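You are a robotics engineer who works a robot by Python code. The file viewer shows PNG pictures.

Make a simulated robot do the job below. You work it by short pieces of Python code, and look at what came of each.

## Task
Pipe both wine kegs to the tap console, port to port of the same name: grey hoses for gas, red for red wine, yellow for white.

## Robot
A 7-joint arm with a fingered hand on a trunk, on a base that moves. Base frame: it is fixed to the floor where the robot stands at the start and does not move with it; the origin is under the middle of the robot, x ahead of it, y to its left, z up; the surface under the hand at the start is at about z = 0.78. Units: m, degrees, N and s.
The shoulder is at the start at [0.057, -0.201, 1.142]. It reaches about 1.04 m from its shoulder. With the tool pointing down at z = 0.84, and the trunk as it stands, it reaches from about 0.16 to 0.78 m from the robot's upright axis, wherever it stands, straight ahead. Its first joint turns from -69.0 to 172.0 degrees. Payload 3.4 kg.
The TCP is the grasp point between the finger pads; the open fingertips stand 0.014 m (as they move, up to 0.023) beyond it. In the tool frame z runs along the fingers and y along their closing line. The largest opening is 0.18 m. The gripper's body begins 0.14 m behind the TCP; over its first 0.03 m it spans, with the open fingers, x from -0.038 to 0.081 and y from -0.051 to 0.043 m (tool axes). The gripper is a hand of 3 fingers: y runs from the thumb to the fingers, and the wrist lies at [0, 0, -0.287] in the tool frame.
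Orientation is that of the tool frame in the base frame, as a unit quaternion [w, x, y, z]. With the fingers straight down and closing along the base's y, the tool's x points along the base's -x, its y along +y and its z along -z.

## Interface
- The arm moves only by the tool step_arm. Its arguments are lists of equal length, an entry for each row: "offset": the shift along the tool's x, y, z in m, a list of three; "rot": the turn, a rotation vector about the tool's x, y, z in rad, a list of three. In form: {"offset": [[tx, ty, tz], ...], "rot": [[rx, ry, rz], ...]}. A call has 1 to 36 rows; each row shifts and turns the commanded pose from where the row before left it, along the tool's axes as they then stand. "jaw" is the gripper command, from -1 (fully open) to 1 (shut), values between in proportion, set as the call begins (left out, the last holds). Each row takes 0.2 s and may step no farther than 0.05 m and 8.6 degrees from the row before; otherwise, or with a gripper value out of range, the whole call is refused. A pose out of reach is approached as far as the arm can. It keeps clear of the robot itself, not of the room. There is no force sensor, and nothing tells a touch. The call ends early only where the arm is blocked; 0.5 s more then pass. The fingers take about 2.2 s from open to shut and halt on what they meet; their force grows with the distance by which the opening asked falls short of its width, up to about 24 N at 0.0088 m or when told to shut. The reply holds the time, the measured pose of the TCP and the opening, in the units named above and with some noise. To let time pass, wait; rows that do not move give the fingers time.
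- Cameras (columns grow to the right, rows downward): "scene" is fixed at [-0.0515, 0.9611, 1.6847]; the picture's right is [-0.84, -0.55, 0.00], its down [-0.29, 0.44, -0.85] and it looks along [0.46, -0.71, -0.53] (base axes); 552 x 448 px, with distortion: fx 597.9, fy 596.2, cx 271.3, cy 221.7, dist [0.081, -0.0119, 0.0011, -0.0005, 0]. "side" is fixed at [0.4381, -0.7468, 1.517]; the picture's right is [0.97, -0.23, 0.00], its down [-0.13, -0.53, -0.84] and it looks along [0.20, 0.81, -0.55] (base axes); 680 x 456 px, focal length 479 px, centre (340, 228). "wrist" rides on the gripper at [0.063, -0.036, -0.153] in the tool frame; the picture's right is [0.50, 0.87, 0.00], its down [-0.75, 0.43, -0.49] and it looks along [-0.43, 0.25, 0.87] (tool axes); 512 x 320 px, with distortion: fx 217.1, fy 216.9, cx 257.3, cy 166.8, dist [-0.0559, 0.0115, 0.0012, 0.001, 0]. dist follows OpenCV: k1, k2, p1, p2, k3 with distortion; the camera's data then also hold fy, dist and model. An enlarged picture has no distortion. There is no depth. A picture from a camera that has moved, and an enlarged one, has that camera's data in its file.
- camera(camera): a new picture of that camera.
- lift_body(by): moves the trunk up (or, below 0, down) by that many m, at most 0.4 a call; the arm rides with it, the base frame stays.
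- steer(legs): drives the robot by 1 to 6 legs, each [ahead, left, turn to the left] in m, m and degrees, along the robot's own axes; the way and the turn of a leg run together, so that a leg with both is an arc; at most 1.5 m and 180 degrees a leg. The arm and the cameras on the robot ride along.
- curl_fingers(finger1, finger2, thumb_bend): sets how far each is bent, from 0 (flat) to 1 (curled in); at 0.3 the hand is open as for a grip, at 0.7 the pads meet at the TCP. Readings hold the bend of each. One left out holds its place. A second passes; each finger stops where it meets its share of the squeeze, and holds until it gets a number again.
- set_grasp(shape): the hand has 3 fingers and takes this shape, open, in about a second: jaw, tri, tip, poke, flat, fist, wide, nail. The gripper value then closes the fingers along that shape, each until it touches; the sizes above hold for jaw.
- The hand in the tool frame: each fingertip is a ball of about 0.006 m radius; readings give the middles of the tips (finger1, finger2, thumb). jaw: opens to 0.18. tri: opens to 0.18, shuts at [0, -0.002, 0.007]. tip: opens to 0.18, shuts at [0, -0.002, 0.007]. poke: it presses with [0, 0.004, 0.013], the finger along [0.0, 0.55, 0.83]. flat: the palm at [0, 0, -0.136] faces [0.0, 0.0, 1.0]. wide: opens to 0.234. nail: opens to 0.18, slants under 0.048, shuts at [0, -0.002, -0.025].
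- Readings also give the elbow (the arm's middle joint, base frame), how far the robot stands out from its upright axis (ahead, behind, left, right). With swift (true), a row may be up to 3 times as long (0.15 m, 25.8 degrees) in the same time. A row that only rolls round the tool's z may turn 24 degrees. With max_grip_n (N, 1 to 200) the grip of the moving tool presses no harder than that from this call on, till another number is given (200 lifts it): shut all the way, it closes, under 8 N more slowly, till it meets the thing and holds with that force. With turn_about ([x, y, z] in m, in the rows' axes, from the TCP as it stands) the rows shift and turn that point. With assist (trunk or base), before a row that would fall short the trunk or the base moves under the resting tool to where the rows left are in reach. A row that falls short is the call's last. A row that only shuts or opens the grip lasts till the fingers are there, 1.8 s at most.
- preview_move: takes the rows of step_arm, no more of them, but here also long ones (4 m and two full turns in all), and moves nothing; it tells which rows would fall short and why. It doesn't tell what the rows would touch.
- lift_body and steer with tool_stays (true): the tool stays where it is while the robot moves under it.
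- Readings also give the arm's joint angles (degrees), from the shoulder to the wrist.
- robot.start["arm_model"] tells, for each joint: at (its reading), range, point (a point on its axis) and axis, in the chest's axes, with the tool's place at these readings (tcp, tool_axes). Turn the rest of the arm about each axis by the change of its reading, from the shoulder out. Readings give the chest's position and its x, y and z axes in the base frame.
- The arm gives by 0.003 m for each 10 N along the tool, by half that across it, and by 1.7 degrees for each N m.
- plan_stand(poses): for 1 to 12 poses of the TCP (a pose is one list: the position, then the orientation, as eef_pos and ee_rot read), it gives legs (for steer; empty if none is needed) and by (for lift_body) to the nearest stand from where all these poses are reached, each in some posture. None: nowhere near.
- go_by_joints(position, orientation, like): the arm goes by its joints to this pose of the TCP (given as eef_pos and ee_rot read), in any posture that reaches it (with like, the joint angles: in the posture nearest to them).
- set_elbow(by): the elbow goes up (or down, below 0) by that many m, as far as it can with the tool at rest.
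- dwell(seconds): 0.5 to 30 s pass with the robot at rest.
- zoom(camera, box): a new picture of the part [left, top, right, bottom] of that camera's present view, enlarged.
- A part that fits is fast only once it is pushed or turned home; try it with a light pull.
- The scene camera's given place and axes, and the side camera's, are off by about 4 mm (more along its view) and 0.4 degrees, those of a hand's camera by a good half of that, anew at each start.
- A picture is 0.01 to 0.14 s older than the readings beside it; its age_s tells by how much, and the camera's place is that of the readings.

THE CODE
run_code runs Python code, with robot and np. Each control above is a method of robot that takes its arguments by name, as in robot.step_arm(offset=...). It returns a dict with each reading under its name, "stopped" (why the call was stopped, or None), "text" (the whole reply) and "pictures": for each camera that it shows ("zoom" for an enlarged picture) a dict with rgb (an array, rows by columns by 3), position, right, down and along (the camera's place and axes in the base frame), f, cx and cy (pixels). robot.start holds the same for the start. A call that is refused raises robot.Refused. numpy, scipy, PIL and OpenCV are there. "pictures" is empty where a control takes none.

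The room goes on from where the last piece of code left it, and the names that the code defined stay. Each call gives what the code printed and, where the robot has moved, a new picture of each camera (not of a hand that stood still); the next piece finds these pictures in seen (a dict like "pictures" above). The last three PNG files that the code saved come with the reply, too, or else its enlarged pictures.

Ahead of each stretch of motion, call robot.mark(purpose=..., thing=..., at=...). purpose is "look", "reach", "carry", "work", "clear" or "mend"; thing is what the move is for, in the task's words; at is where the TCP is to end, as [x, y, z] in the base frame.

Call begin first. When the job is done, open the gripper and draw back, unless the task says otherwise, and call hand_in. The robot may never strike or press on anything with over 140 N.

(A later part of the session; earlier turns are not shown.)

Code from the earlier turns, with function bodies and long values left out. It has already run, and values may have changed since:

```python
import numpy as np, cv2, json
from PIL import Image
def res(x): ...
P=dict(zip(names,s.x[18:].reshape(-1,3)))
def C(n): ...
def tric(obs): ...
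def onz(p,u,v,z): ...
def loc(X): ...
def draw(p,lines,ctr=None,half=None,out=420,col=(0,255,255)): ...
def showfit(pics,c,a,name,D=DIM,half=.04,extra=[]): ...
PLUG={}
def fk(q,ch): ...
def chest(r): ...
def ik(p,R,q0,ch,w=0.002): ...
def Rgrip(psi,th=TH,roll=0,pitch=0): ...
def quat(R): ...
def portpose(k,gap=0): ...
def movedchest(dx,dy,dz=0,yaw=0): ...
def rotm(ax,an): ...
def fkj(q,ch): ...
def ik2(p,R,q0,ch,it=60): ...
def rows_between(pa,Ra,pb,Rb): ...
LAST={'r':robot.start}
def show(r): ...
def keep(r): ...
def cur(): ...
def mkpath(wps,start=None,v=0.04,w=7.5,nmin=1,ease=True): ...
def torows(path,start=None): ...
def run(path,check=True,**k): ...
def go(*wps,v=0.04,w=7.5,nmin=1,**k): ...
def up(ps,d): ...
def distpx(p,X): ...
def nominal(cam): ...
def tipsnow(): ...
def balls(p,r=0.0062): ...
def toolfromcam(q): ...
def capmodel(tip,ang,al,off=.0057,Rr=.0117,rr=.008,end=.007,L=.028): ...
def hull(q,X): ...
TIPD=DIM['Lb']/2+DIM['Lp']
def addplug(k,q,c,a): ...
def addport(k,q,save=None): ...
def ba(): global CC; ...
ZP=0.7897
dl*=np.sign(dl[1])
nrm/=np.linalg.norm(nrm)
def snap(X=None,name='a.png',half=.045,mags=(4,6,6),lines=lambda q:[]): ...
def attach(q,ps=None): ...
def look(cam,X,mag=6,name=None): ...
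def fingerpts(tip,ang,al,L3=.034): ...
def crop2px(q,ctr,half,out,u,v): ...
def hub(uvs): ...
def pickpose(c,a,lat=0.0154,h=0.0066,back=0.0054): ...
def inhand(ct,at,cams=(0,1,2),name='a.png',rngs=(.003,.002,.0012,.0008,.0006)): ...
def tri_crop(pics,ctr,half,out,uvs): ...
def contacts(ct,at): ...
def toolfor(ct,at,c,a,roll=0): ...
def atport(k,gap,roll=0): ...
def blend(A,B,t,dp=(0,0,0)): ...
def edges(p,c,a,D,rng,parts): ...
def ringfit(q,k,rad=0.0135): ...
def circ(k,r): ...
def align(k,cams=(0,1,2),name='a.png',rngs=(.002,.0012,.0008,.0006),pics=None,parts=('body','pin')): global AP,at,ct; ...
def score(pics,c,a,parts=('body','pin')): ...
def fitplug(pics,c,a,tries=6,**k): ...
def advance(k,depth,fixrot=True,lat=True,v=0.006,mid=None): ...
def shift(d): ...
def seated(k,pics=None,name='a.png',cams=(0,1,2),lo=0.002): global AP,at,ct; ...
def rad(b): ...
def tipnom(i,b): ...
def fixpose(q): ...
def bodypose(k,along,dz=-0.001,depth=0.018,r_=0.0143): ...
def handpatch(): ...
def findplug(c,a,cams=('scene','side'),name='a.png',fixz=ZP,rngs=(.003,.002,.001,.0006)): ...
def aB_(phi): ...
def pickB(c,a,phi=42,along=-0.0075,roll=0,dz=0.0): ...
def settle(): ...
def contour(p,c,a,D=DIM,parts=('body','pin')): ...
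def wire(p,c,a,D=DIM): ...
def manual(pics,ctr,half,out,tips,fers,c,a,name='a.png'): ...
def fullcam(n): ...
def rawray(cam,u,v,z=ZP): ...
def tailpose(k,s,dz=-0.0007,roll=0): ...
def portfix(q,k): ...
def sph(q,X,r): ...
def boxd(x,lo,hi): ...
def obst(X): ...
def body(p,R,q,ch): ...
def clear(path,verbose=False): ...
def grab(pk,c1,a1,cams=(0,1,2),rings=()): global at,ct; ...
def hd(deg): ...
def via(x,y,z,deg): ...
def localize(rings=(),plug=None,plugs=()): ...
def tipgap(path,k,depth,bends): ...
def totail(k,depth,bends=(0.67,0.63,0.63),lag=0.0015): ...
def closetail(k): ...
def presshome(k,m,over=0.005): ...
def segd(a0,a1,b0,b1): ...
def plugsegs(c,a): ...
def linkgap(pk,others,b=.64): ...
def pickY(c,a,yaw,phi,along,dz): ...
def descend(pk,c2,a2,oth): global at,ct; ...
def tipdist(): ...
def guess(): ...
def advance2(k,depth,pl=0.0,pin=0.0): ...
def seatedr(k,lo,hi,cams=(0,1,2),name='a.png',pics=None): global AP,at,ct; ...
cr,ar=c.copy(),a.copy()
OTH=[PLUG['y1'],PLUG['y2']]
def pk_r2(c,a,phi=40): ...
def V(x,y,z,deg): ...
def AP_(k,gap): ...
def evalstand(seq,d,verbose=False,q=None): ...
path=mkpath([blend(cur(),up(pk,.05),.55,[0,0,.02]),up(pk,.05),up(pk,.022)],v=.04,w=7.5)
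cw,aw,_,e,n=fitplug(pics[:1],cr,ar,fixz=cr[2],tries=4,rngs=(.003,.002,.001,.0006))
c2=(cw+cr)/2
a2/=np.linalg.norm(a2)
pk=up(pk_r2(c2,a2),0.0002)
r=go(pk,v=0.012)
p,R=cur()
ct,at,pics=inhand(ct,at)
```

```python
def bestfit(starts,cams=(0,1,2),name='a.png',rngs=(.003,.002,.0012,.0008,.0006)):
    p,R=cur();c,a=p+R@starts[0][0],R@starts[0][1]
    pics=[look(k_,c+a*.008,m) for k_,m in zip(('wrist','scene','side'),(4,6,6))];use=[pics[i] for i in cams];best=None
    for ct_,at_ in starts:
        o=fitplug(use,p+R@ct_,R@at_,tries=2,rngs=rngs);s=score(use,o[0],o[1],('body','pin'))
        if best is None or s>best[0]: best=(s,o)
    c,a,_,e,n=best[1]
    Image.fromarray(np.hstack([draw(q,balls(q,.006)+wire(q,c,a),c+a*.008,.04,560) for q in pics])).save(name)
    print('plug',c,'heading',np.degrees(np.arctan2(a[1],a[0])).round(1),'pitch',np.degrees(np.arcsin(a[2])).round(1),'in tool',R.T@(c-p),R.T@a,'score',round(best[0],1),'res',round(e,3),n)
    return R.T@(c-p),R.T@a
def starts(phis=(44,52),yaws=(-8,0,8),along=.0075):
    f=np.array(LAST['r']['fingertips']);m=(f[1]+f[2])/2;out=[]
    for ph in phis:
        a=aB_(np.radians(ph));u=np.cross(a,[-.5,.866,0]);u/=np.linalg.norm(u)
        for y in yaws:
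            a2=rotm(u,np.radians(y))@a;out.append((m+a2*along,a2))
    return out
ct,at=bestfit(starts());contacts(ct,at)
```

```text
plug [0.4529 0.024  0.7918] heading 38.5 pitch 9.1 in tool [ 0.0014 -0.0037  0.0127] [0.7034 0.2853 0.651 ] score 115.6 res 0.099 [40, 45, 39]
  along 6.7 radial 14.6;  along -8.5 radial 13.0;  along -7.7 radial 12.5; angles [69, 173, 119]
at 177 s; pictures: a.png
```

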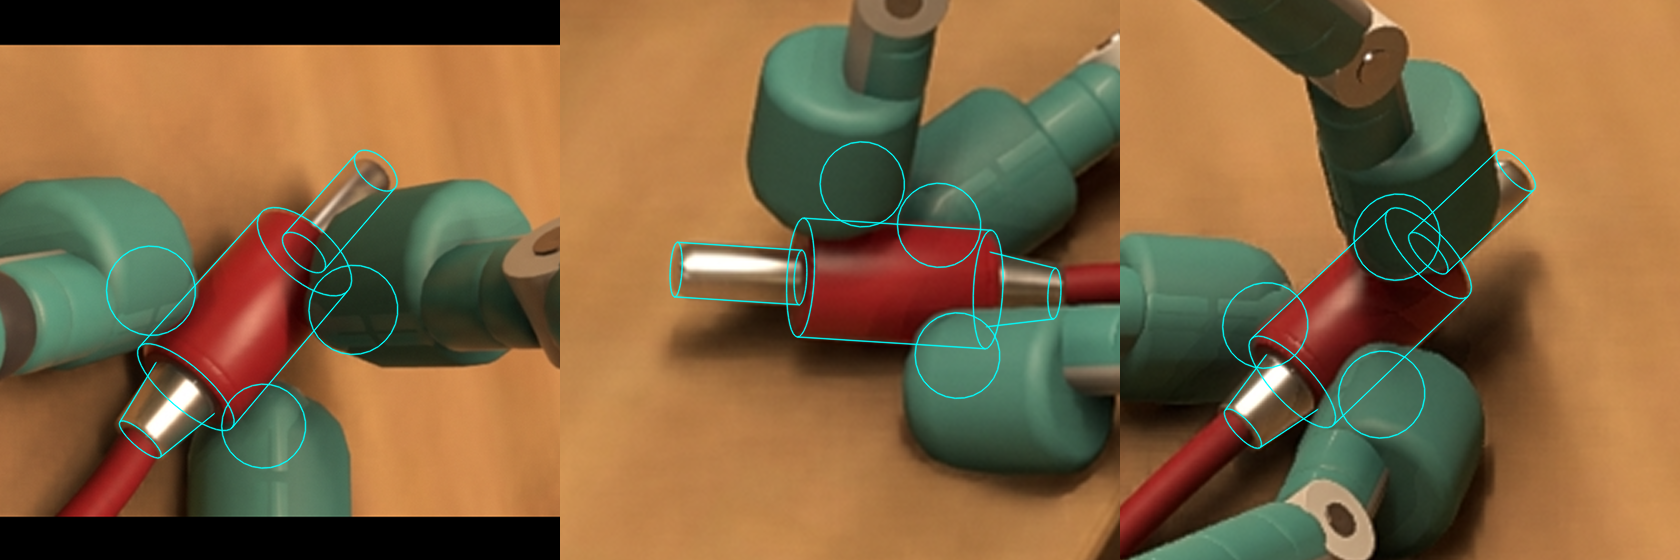

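```python
k='k_rw'
robot.mark(purpose='carry',thing='red wine hose plug to red keg RED WINE port',at=[float(v) for v in atport(k,0.012)[0]])
c0=cur();run([(c0[0]+np.array([0,0,z])+hd(50)*max(0,z-.003)*.8,c0[1]) for z in(.001,.002,.004,.008,.014,.020,.023)]);tipdist()
localize(rings=['c_ww'],plugs=OTH)
ct,at=bestfit([(ct,at)]+starts(phis=(48,56)));contacts(ct,at)
tg=atport(k,0.012)
path=mkpath([via(.485,.085,.85,46),via(.515,.22,.885,50),via(.555,.36,.893,36),via(.62,.418,.885,14),atport(k,.04),tg],v=.028,w=6.5);clear(path)
o,r_=torows(path+[atport(k,-.012)]);print(len(path),robot.preview_move(offset=o,rot=r_)['text'])
```

```text
7 rows; err mm [ 0.3  1.2 -1.3] deg [-0.01 -0.01 -0.01] stopped None
bend [0.67, 0.67, 0.66] tips [[0.0119, 0.0071, 0.007], [-0.0109, 0.0064, 0.0087], [0.0001, -0.0177, 0.0084]] tip distance 26.5
localize ['c_ww', 'plug', 'plug'] shift mm [0.7 0.1 0.4] sd [0.5 0.4 0.6] deg [-0.02  0.    0.02] cost 0.5
plug [0.4633 0.0364 0.8139] heading 35.3 pitch 10.1 in tool [ 0.001  -0.0035  0.0126] [0.688  0.3394 0.6414] score 111.8 res 0.089 [40, 43, 39]
  along 7.5 radial 14.4;  along -7.3 radial 14.2;  along -8.1 radial 12.4; angles [75, 170, 115]
min clearance (0.025, 'J2_0', 'keg1') at row 19 of 20 last (0.025, 'J2_0', 'keg1') lowest arm part 0.114 q end [ 47.  -7. -75.  73.   6. -77. 132.]
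20 every row is in reach
fingertips at the last pose, as now bent (base frame): [[0.707, 0.432, 0.887], [0.692, 0.421, 0.873], [0.689, 0.447, 0.872]]
at 179 s; pictures: scene, wrist, side, a.png
```

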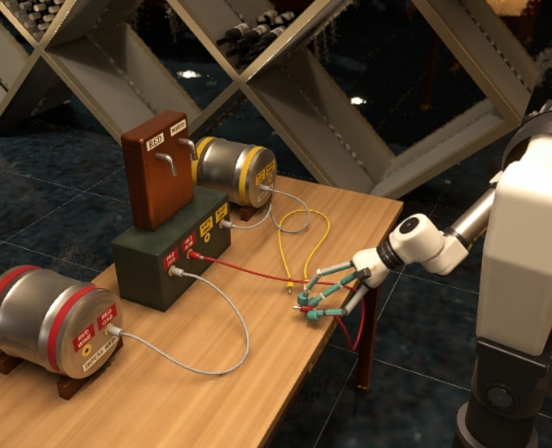

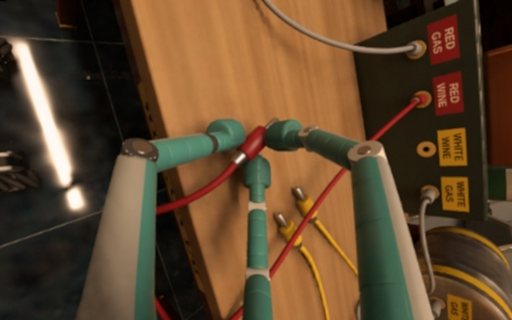

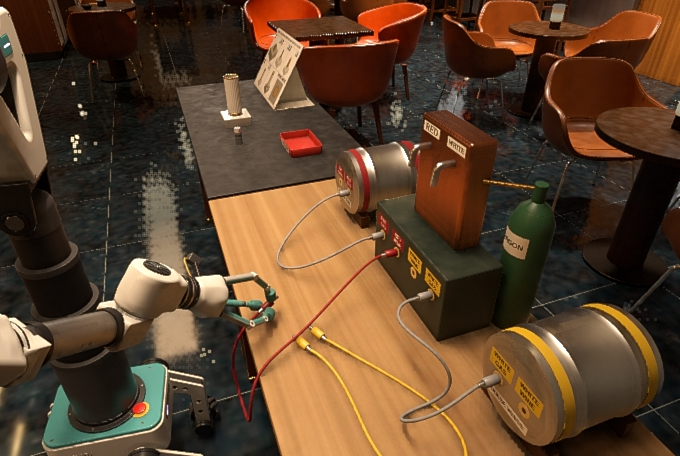

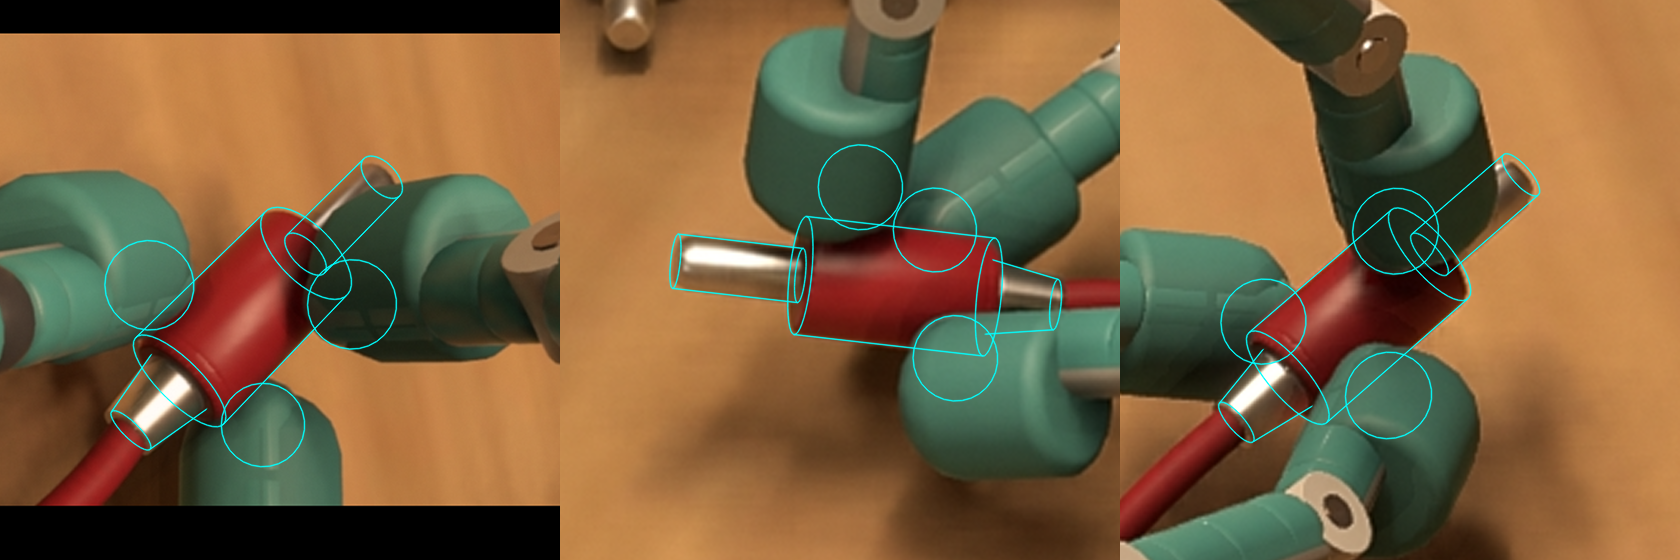

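```python
def atport2(k,gap,pl):
    n2=nrm*np.cos(np.radians(pl))+np.array([0,0,np.sin(np.radians(pl))]);return toolfor(ct,at,P[k]-nrm*gap-n2*TIPD,n2)
tg=atport2(k,0.012,3)
def via2(x,y,z,deg,pl): return toolfor(ct,at,np.array([x,y,z]),hd(deg)*np.cos(np.radians(pl))+[0,0,np.sin(np.radians(pl))])
path=mkpath([via2(.485,.085,.85,44,10),via2(.515,.22,.885,48,9),via2(.555,.36,.893,36,7),via2(.62,.418,.885,14,4),atport2(k,.04,3),tg],v=.025,w=6);clear(path)
run(path);tipdist()
localize([k,'k_rg'])
c_,a_=align(k,rngs=(.003,.002,.001,.0006));contacts(ct,at)
```

```text
min clearance (0.028, 'J2_0', 'keg1') at row 21 of 22 last (0.028, 'J2_0', 'keg1') lowest arm part 0.108 q end [ 42.  -8. -71.  73.  -2. -76. 130.]
22 rows; err mm [-0.5  2.1 -2.2] deg [-0.49 -0.28  0.24] stopped None
bend [0.67, 0.67, 0.66] tips [[0.0119, 0.0071, 0.007], [-0.0109, 0.0064, 0.0087], [0.0001, -0.0177, 0.0084]] tip distance 26.5
localize ['k_rw', 'k_rg'] shift mm [-0.4  0.2 -0.1] sd [0.5 0.4 0.6] deg [ 0.02  0.01 -0.05] cost 0.6
tip: depth -13.0 left 2.96 up -1.91 mm; yaw 0.9 pitch 2.6 res 0.101 [38, 35, 42] in tool [ 0.0013 -0.0036  0.0121] [0.6875 0.3253 0.6493]
  along 7.4 radial 14.0;  along -7.4 radial 14.4;  along -7.9 radial 12.4; angles [76, 164, 120]
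at 185 s; pictures: scene, wrist, side, a.png
```

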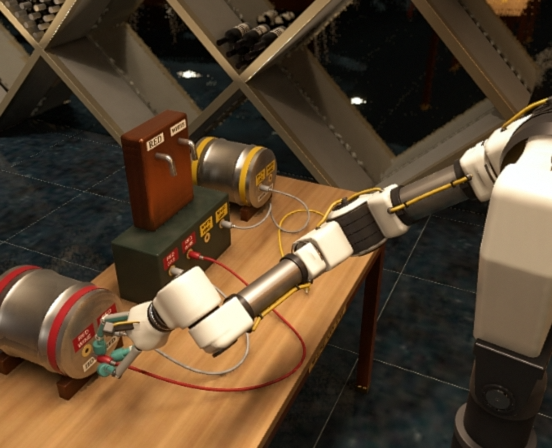

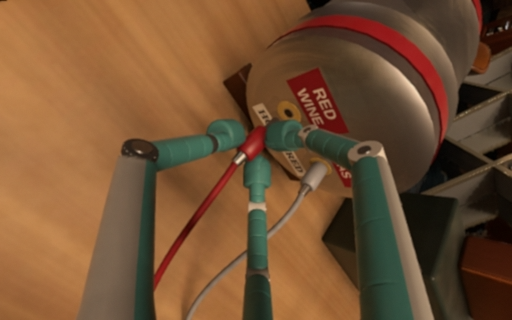

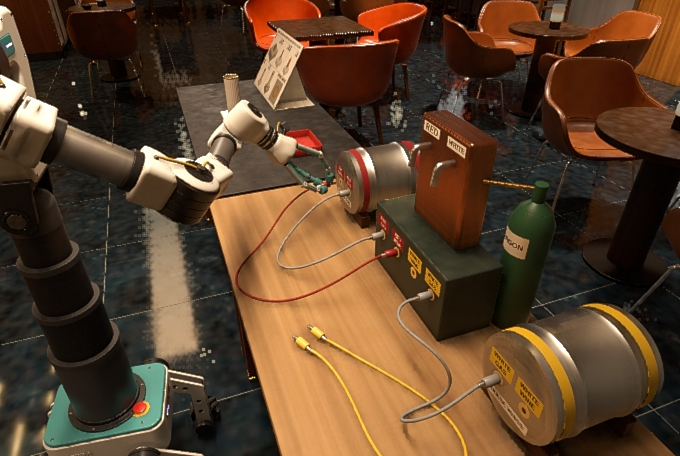

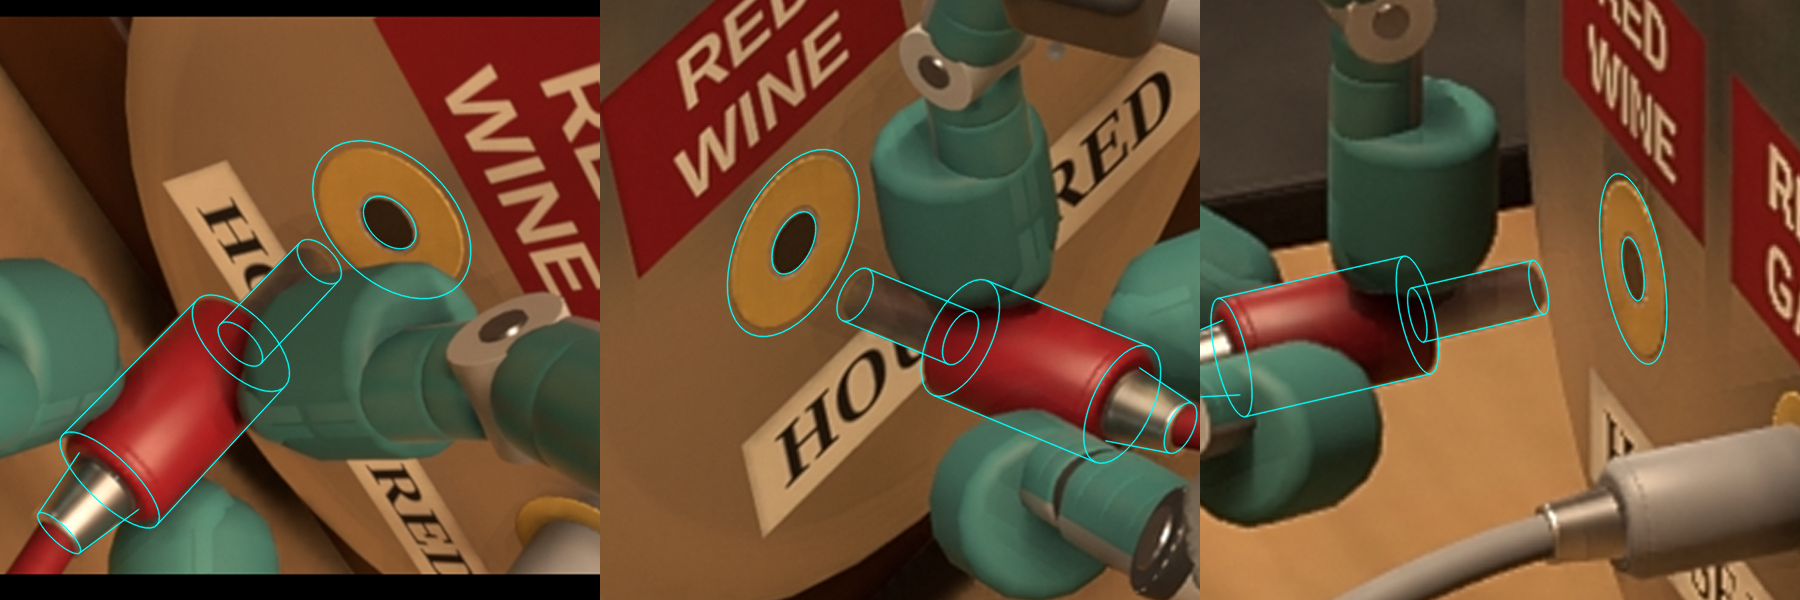

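```python
robot.mark(purpose='work',thing='red wine hose plug into red keg RED WINE port',at=[float(v) for v in advance2(k,0.018,2.5,1)[0]])
go(advance2(k,-0.0035,2.5),v=.005,w=3)
localize([k,'k_rg'])
c_,a_=align(k,rngs=(.002,.001,.0006),name='b.png')
d=c_+a_*TIPD-P[k];lat=np.hypot(d@dl,d[2])
if lat<0.002:
    pl=float(np.degrees(np.arcsin(a_[2])))
    go(advance2(k,-0.0015,pl),advance2(k,0.002,pl),advance2(k,0.0058,pl,.5),v=.004,w=3,max_grip_n=14);tipdist()
    localize(['k_rg']);x=seatedr(k,-.001,.008);contacts(ct,at)
```

```text
4 rows; err mm [ 0.7 -2.   0.5] deg [ 0.03  0.05 -0.01] stopped None
localize ['k_rw', 'k_rg'] shift mm [-1.2  1.1 -1.1] sd [0.5 0.4 0.6] deg [ 0.03  0.04 -0.03] cost 3.0
tip: depth -3.9 left -0.56 up -0.43 mm; yaw 0.1 pitch 3.1 res 0.119 [38, 32, 44] in tool [ 0.0013 -0.0034  0.0126] [0.6958 0.326  0.64  ]
4 rows; err mm [ 0.6 -0.5  1.2] deg [ 0.13 -0.03 -0.27] stopped None
bend [0.67, 0.67, 0.66] tips [[0.0119, 0.0071, 0.007], [-0.0109, 0.0064, 0.0087], [0.0001, -0.0177, 0.0084]] tip distance 26.5
localize ['k_rg'] shift mm [-0.5  0.1 -0.5] sd [0.6 0.5 0.6] deg [ 0.02  0.02 -0.02] cost 0.4
depth 5.4 mm (home 18) yaw 1.3 pitch 2.9 score 77.4
  along 7.0 radial 15.7;  along -8.1 radial 14.1;  along -7.8 radial 12.4; angles [70, 180, 110]
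at 187 s; pictures: scene, wrist, side, b.png, a.png
```

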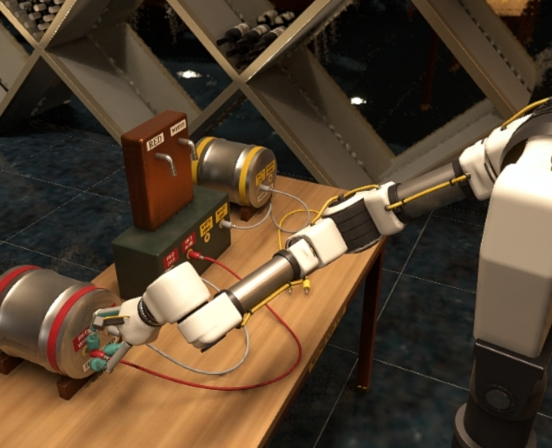

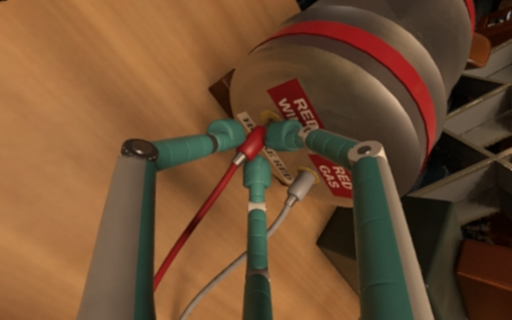

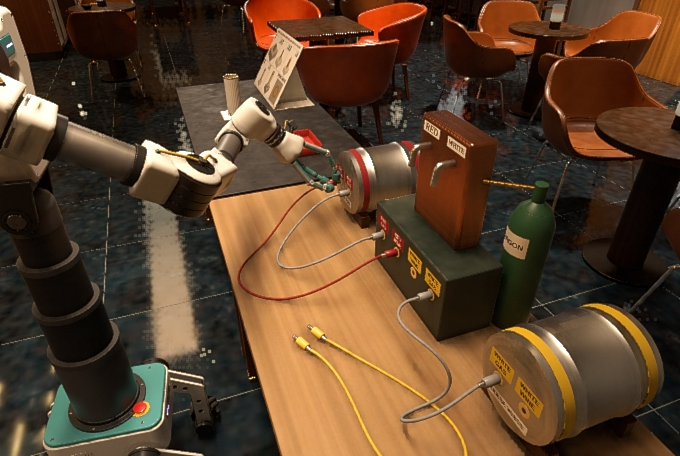

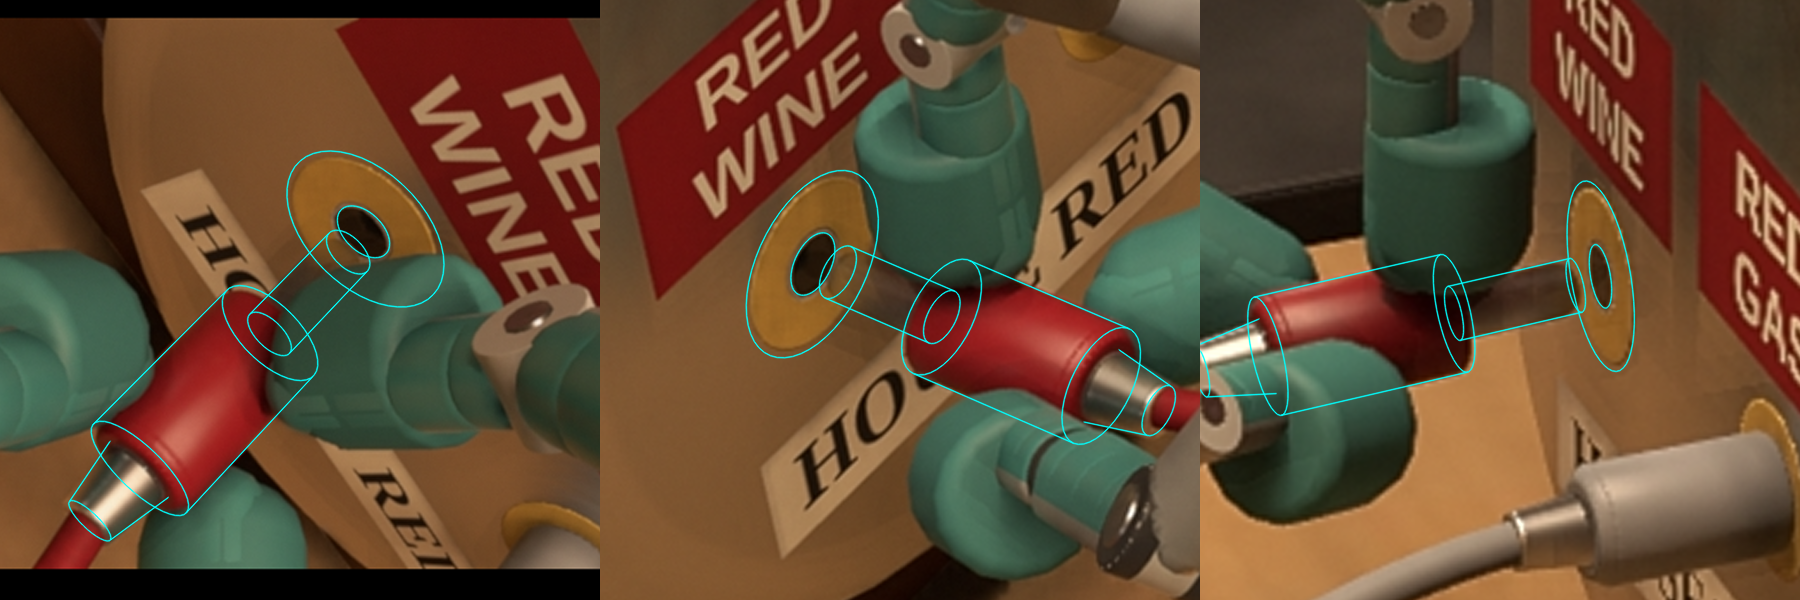

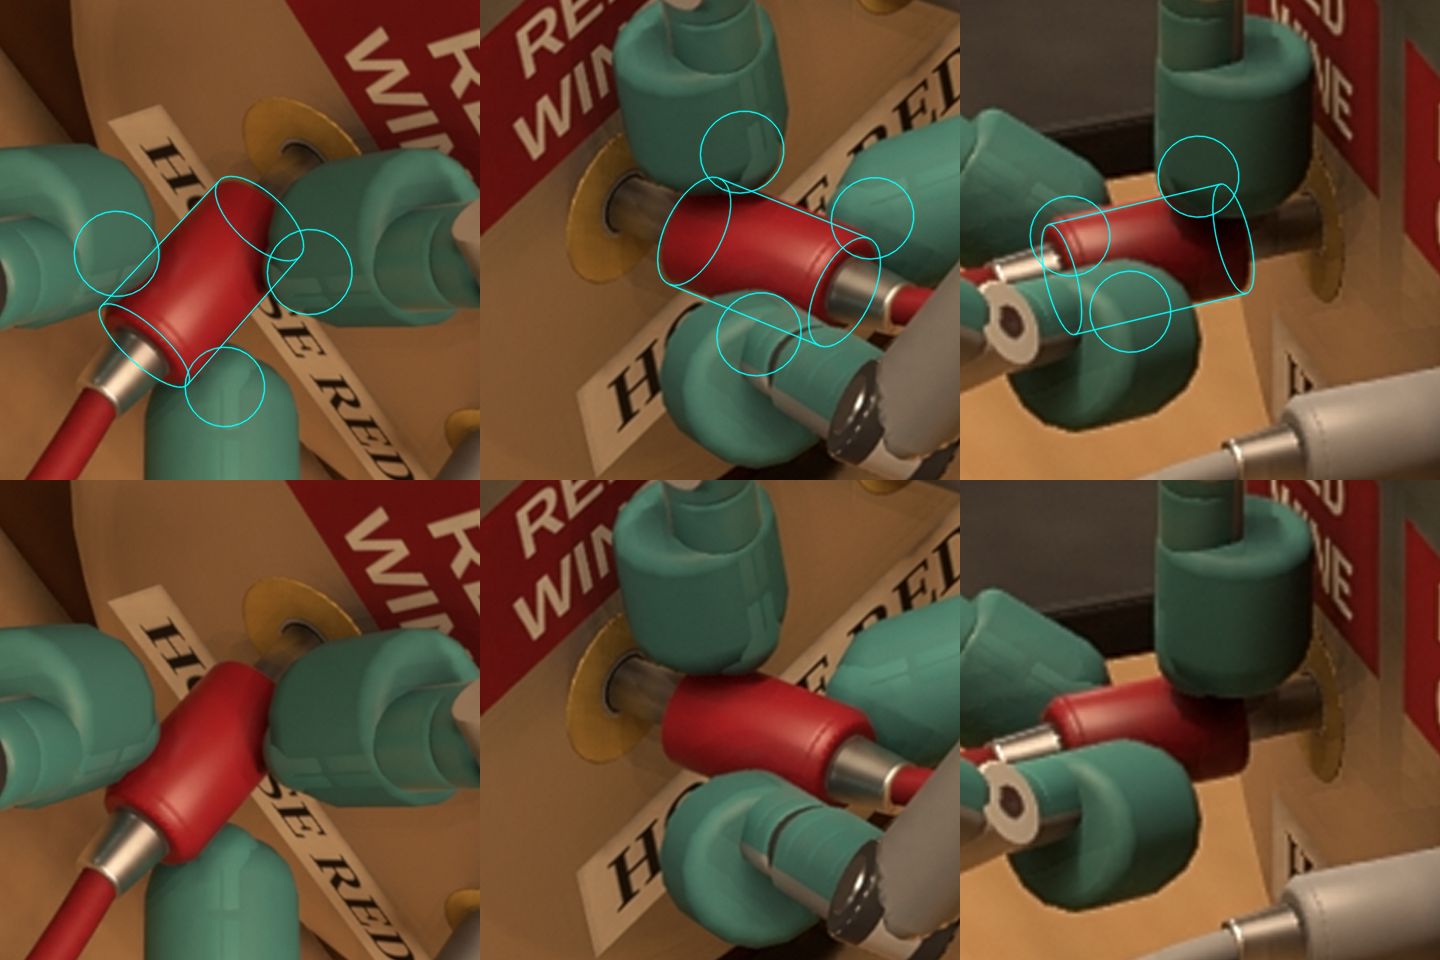

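```python
keep(robot.curl_fingers(finger1=0.68,finger2=0.73,thumb_bend=0.73));tipdist()
localize(['k_rg']);x=seatedr(k,.002,.009);contacts(ct,at)
clear([advance2(k,.012,max(0,np.degrees(x[2])),1)])
```

```text
bend [0.67, 0.68, 0.67] tips [[0.011, 0.0073, 0.0076], [-0.0103, 0.007, 0.0091], [-0.0004, -0.0169, 0.008]] tip distance 25.9
localize ['k_rg'] shift mm [-0.5  0.3 -0.6] sd [0.6 0.5 0.6] deg [ 0.02  0.02 -0.01] cost 0.4
depth 6.1 mm (home 18) yaw 2.7 pitch 0.3 score 69.8
  along 6.0 radial 14.0;  along -7.7 radial 13.4;  along -7.9 radial 12.7; angles [74, 168, 118]
min clearance (0.005, 'J2_0', 'keg1') at row 0 of 1 last (0.005, 'J2_0', 'keg1') lowest arm part 0.177 q end [ 53.  -7. -85.  68.  10. -75. 143.]
at 189 s; pictures: scene, wrist, side, a.png
```

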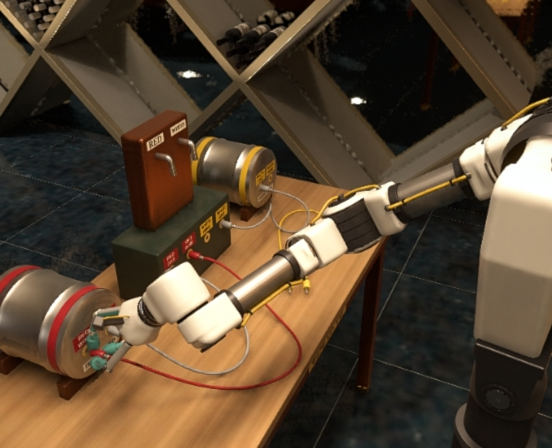

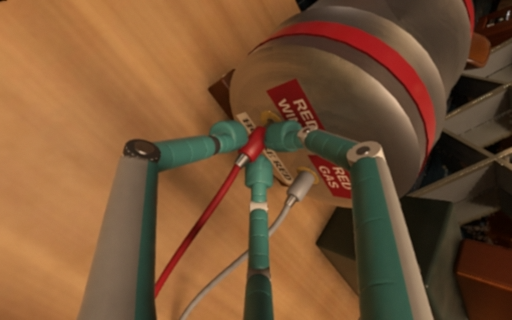

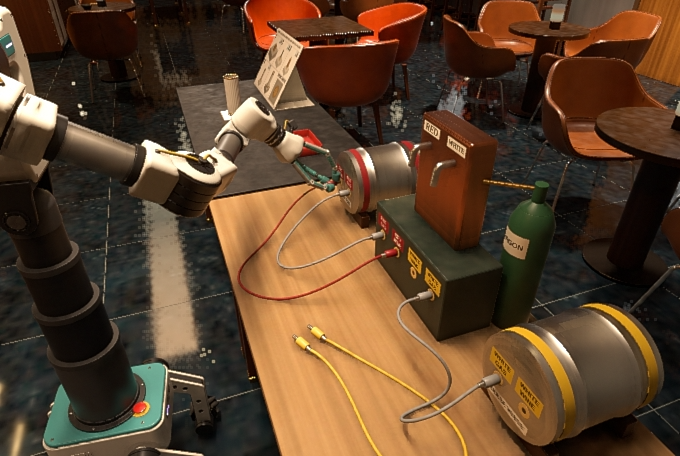

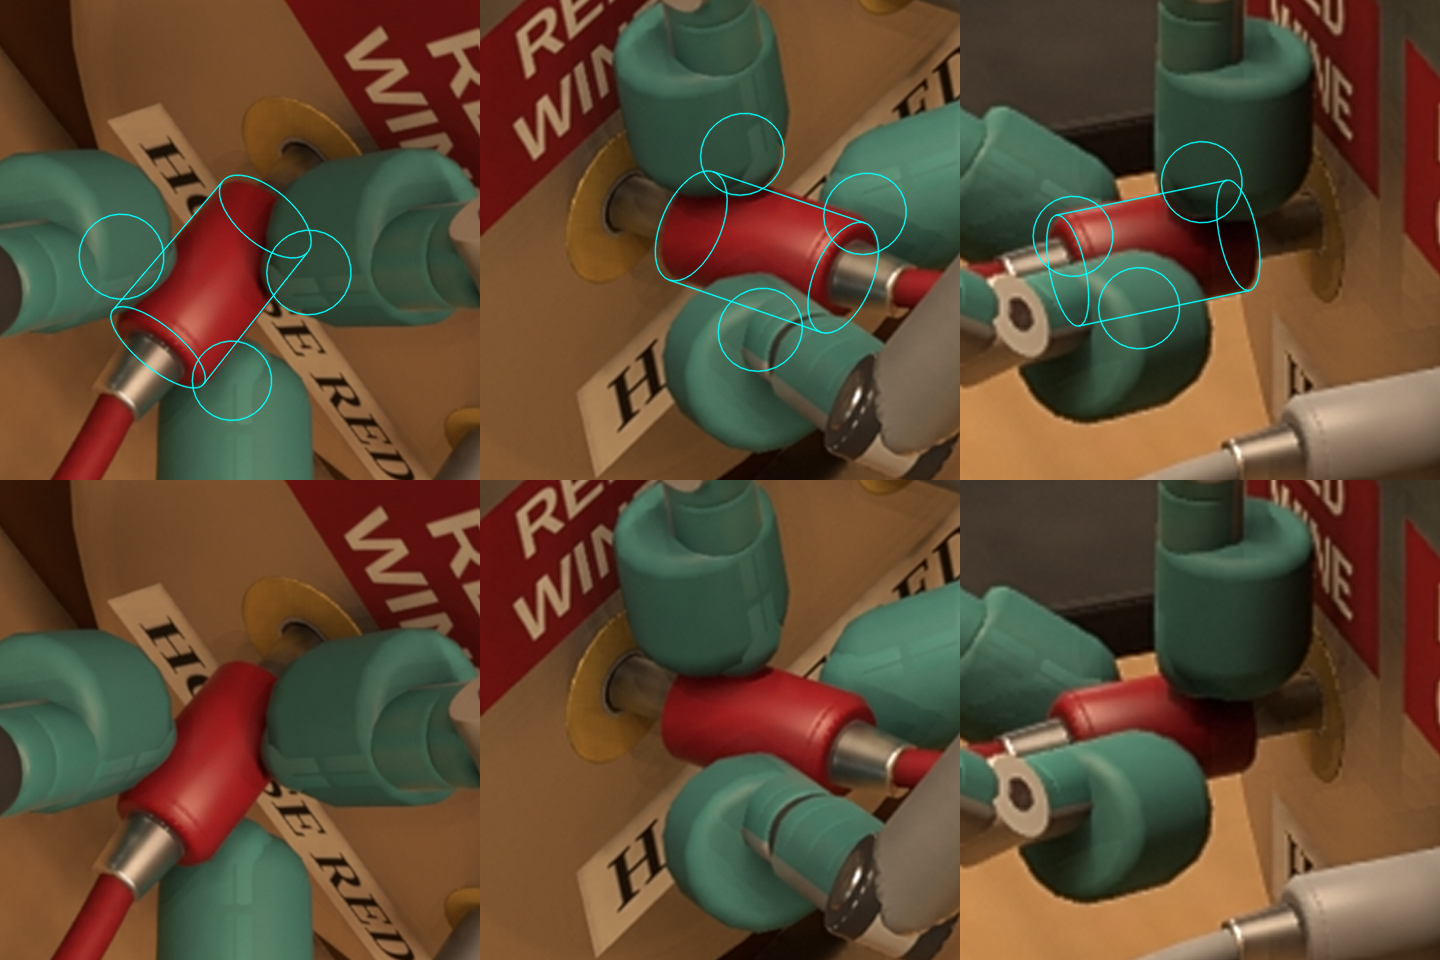

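```python
r=go(advance(k,0.007),advance(k,0.013),v=0.003,w=3);tipdist()
localize(['k_rg']);x=seatedr(k,.004,.015);contacts(ct,at)
```

```text
5 rows; err mm [0.1 1.1 1.3] deg [ 0.29 -0.26  0.35] stopped None
bend [0.67, 0.67, 0.67] tips [[0.011, 0.006, 0.0095], [-0.0103, 0.007, 0.0091], [-0.0004, -0.0169, 0.008]] tip distance 25.9
localize ['k_rg'] shift mm [-0.6 -0.2 -0.3] sd [0.5 0.5 0.7] deg [ 0.01  0.01 -0.03] cost 0.4
depth 12.1 mm (home 18) yaw -0.5 pitch -1.2 score 67.9
  along 6.5 radial 12.5;  along -7.7 radial 13.3;  along -8.2 radial 12.6; angles [76, 171, 113]
at 190 s; pictures: scene, wrist, side, a.png
```

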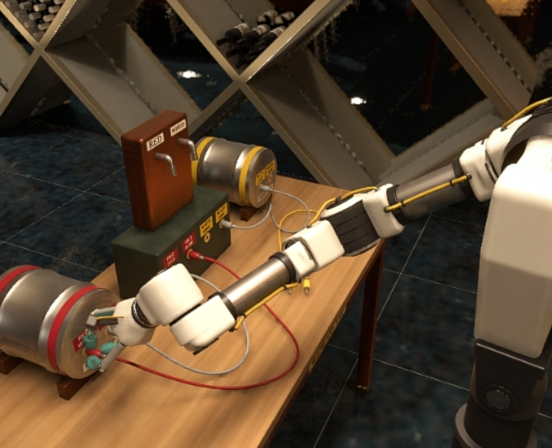

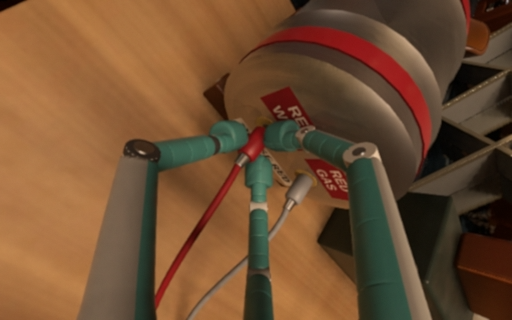

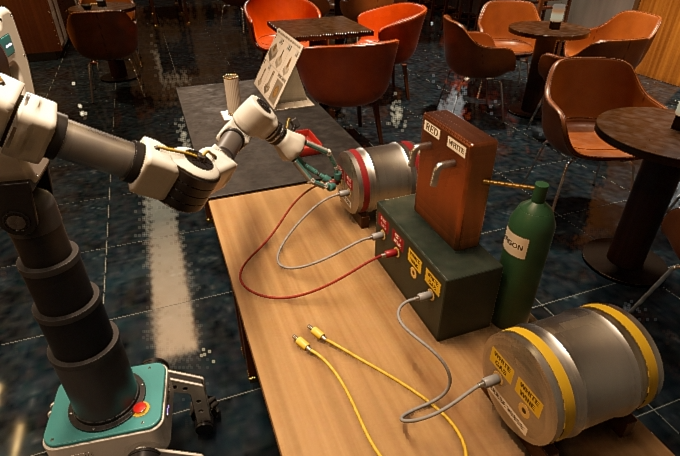

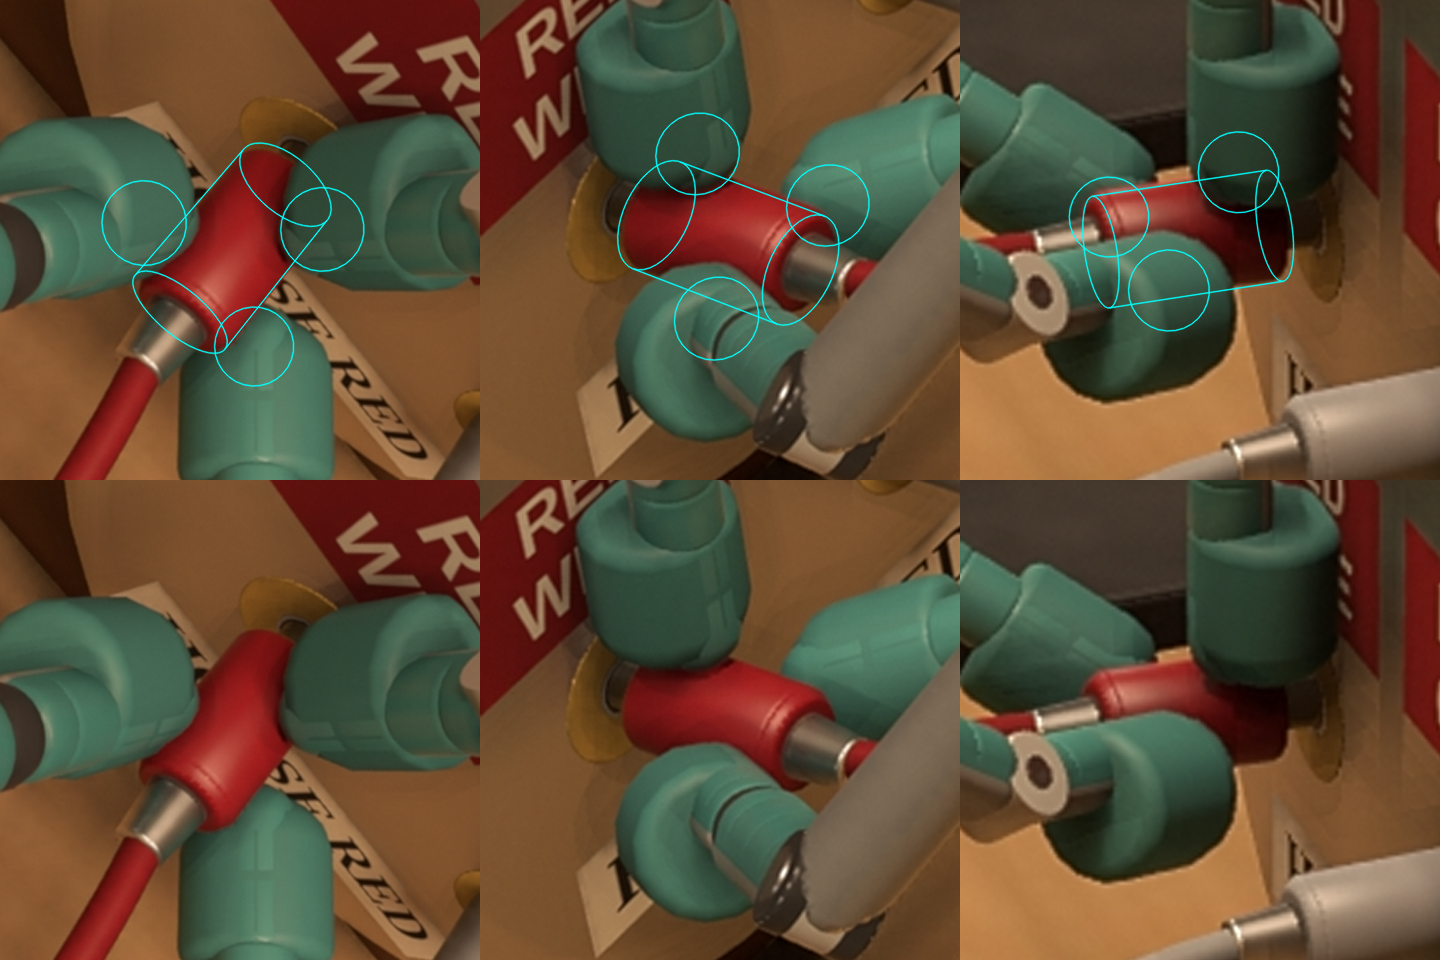

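```python
def totail2(k,x,bends=(0.67,0.63,0.63)):
    depth=x[0];s0=0.0182-depth+0.0276+0.009;tg=tailpose(k,s0,dz=min(0.0,-0.5*x[2]*s0)-0.0002)
    path=mkpath([blend(cur(),tg,.5,-nrm*.002+[0,0,.002]),tg],v=.008,w=7);tipgap(path,k,depth,bends);return path
keep(robot.curl_fingers(finger1=0.665,finger2=0.63,thumb_bend=0.63))
localize(['k_rg']);x=seatedr(k,.006,.015,name='b.png')
path=totail2(k,x,bends=(0.665,0.63,0.63))
if x[0]>0.0095:
    run(path);m=closetail(k);x=seatedr(k,x[0]-.0015,x[0]+.0015);contacts(ct,at)
```

```text
localize ['k_rg'] shift mm [ 0.3  1.3 -0.8] sd [0.5 0.6 0.6] deg [0.04 0.01 0.04] cost 1.7
depth 11.8 mm (home 18) yaw 1.0 pitch 2.1 score 103.4
tip gaps mm [[1, 7, 4], [2, 9, 6], [1, 10, 11], [0, 10, 12]]
4 rows; err mm [ 0.2 -0.4  0.7] deg [0.04 0.33 0.02] stopped None
[0.65, 0.68, 0.7] [[0.0153, 0.009, 0.0068], [-0.0081, 0.007, 0.0085], [-0.0003, -0.0067, 0.0083]]
localize ['k_rg'] shift mm [ 0.1  0.6 -0.3] sd [0.7 0.5 0.6] deg [0.02 0.01 0.03] cost 0.4
tips mid: behind ring 43.9 left -0.3 up -0.4
depth 12.2 mm (home 18) yaw -0.6 pitch 1.3 score 76.5
  along -11.2 radial 17.6;  along -23.9 radial 8.6;  along -24.4 radial 7.2; angles [91, 172, 80]
at 194 s; pictures: scene, wrist, side, b.png, a.png
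```

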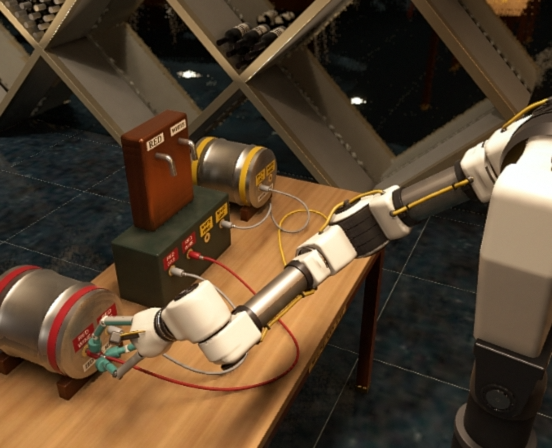

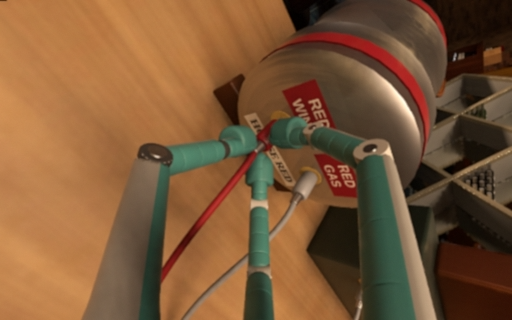

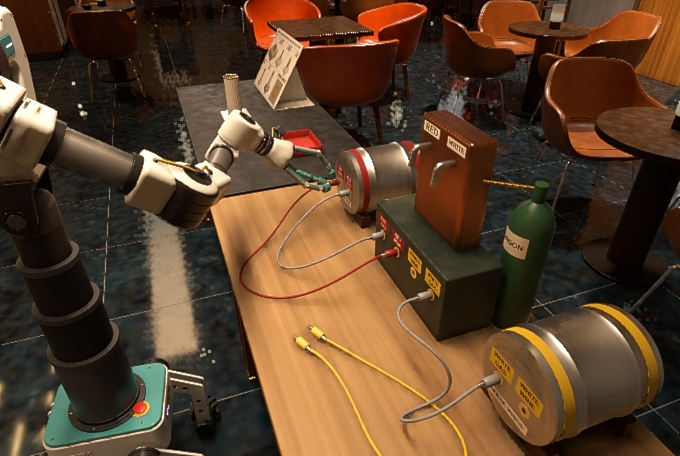

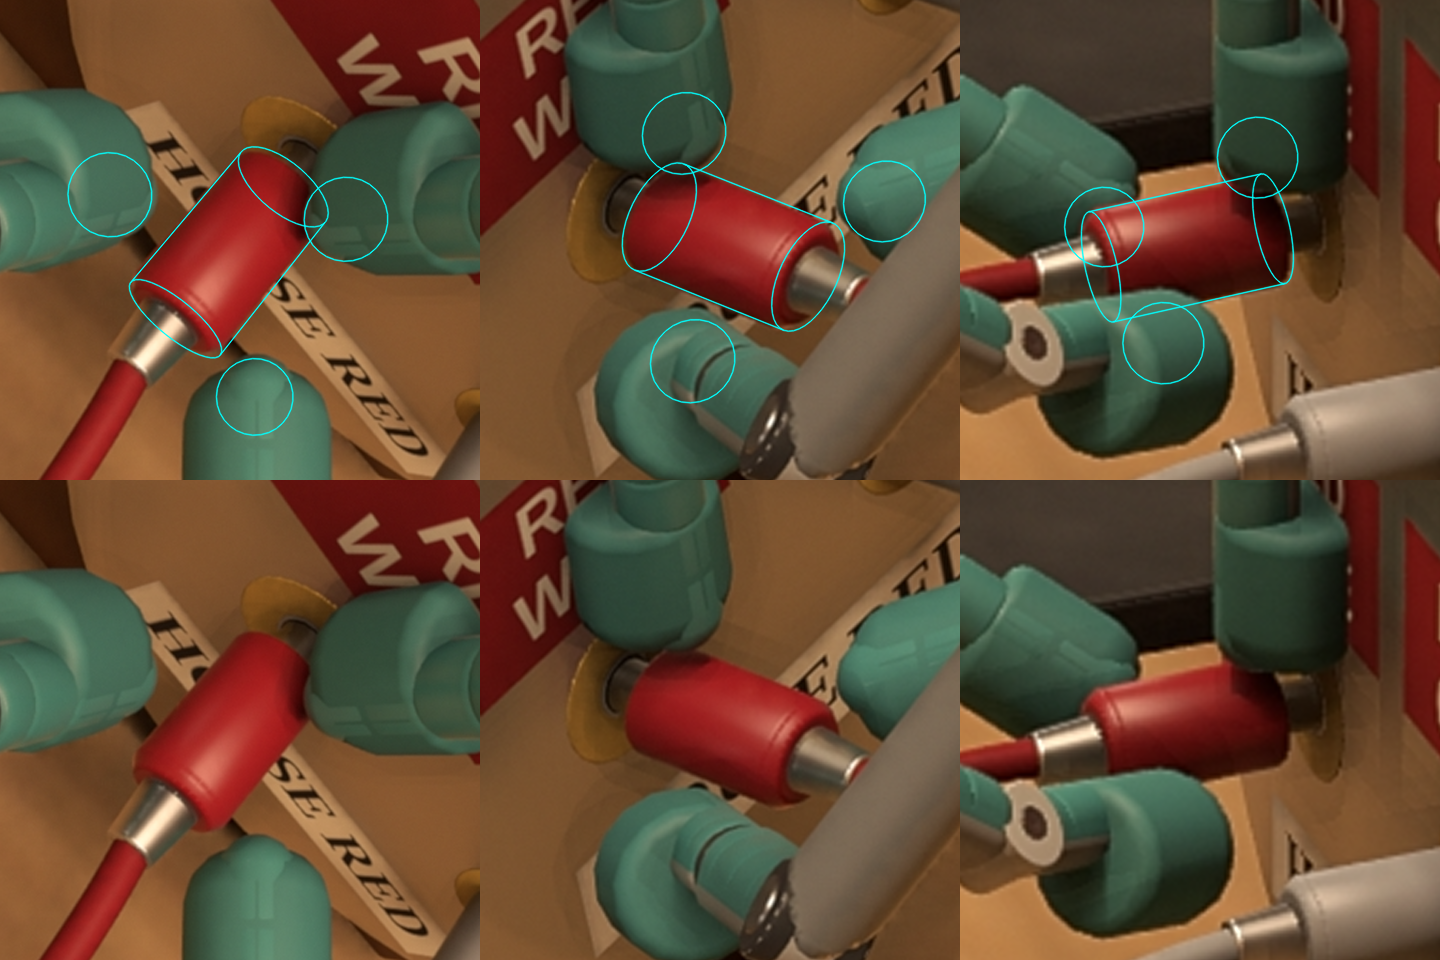

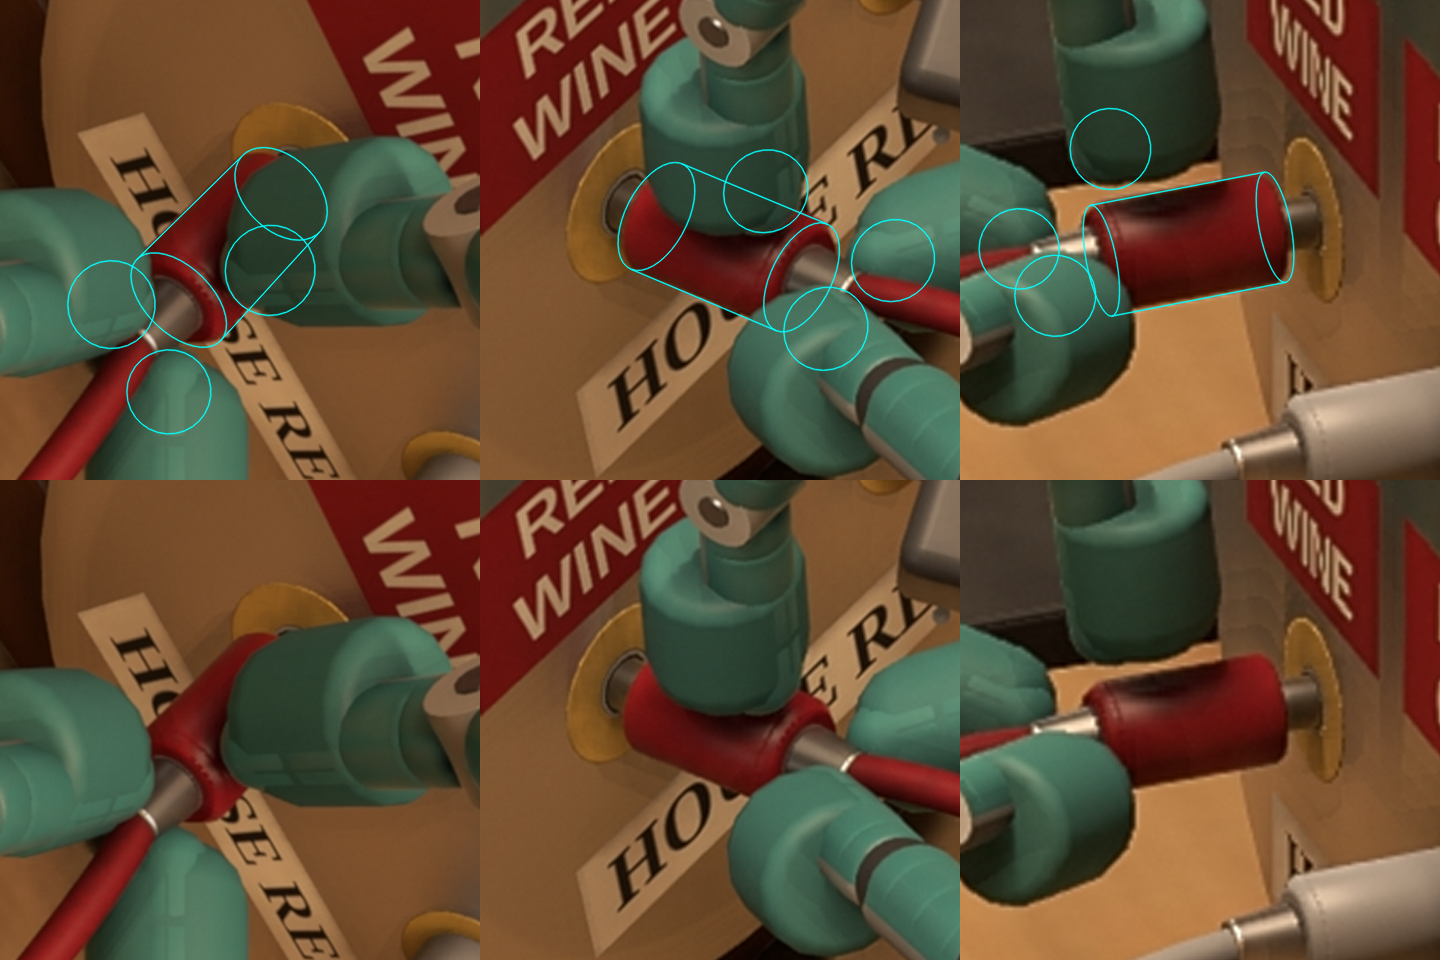

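```python
d=-m@nrm-0.0322+0.005
r=go(shift(nrm*d-dl*(m@dl)*.6+[0,0,(0.0003-m[2])*.6]),v=0.004,max_grip_n=200);tipdist()
localize(['k_rg']);x=seatedr(k,.012,.0195);contacts(ct,at)
```

```text
6 rows; err mm [-3.3 -1.1 -1.6] deg [-0.1   0.38  0.16] stopped None
bend [0.65, 0.68, 0.7] tips [[0.0153, 0.009, 0.0068], [-0.0077, 0.0079, 0.0086], [-0.0004, -0.0046, 0.0082]] tip distance 14.5
localize ['k_rg'] shift mm [-0.   0.3 -0.3] sd [0.6 0.5 0.6] deg [0.01 0.01 0.01] cost 0.2
depth 18.7 mm (home 18) yaw -0.1 pitch 2.0 score 61.3
  along -4.8 radial 16.4;  along -17.3 radial 9.0;  along -17.7 radial 5.4; angles [95, 175, 80]
at 196 s; pictures: scene, wrist, side, a.png
```

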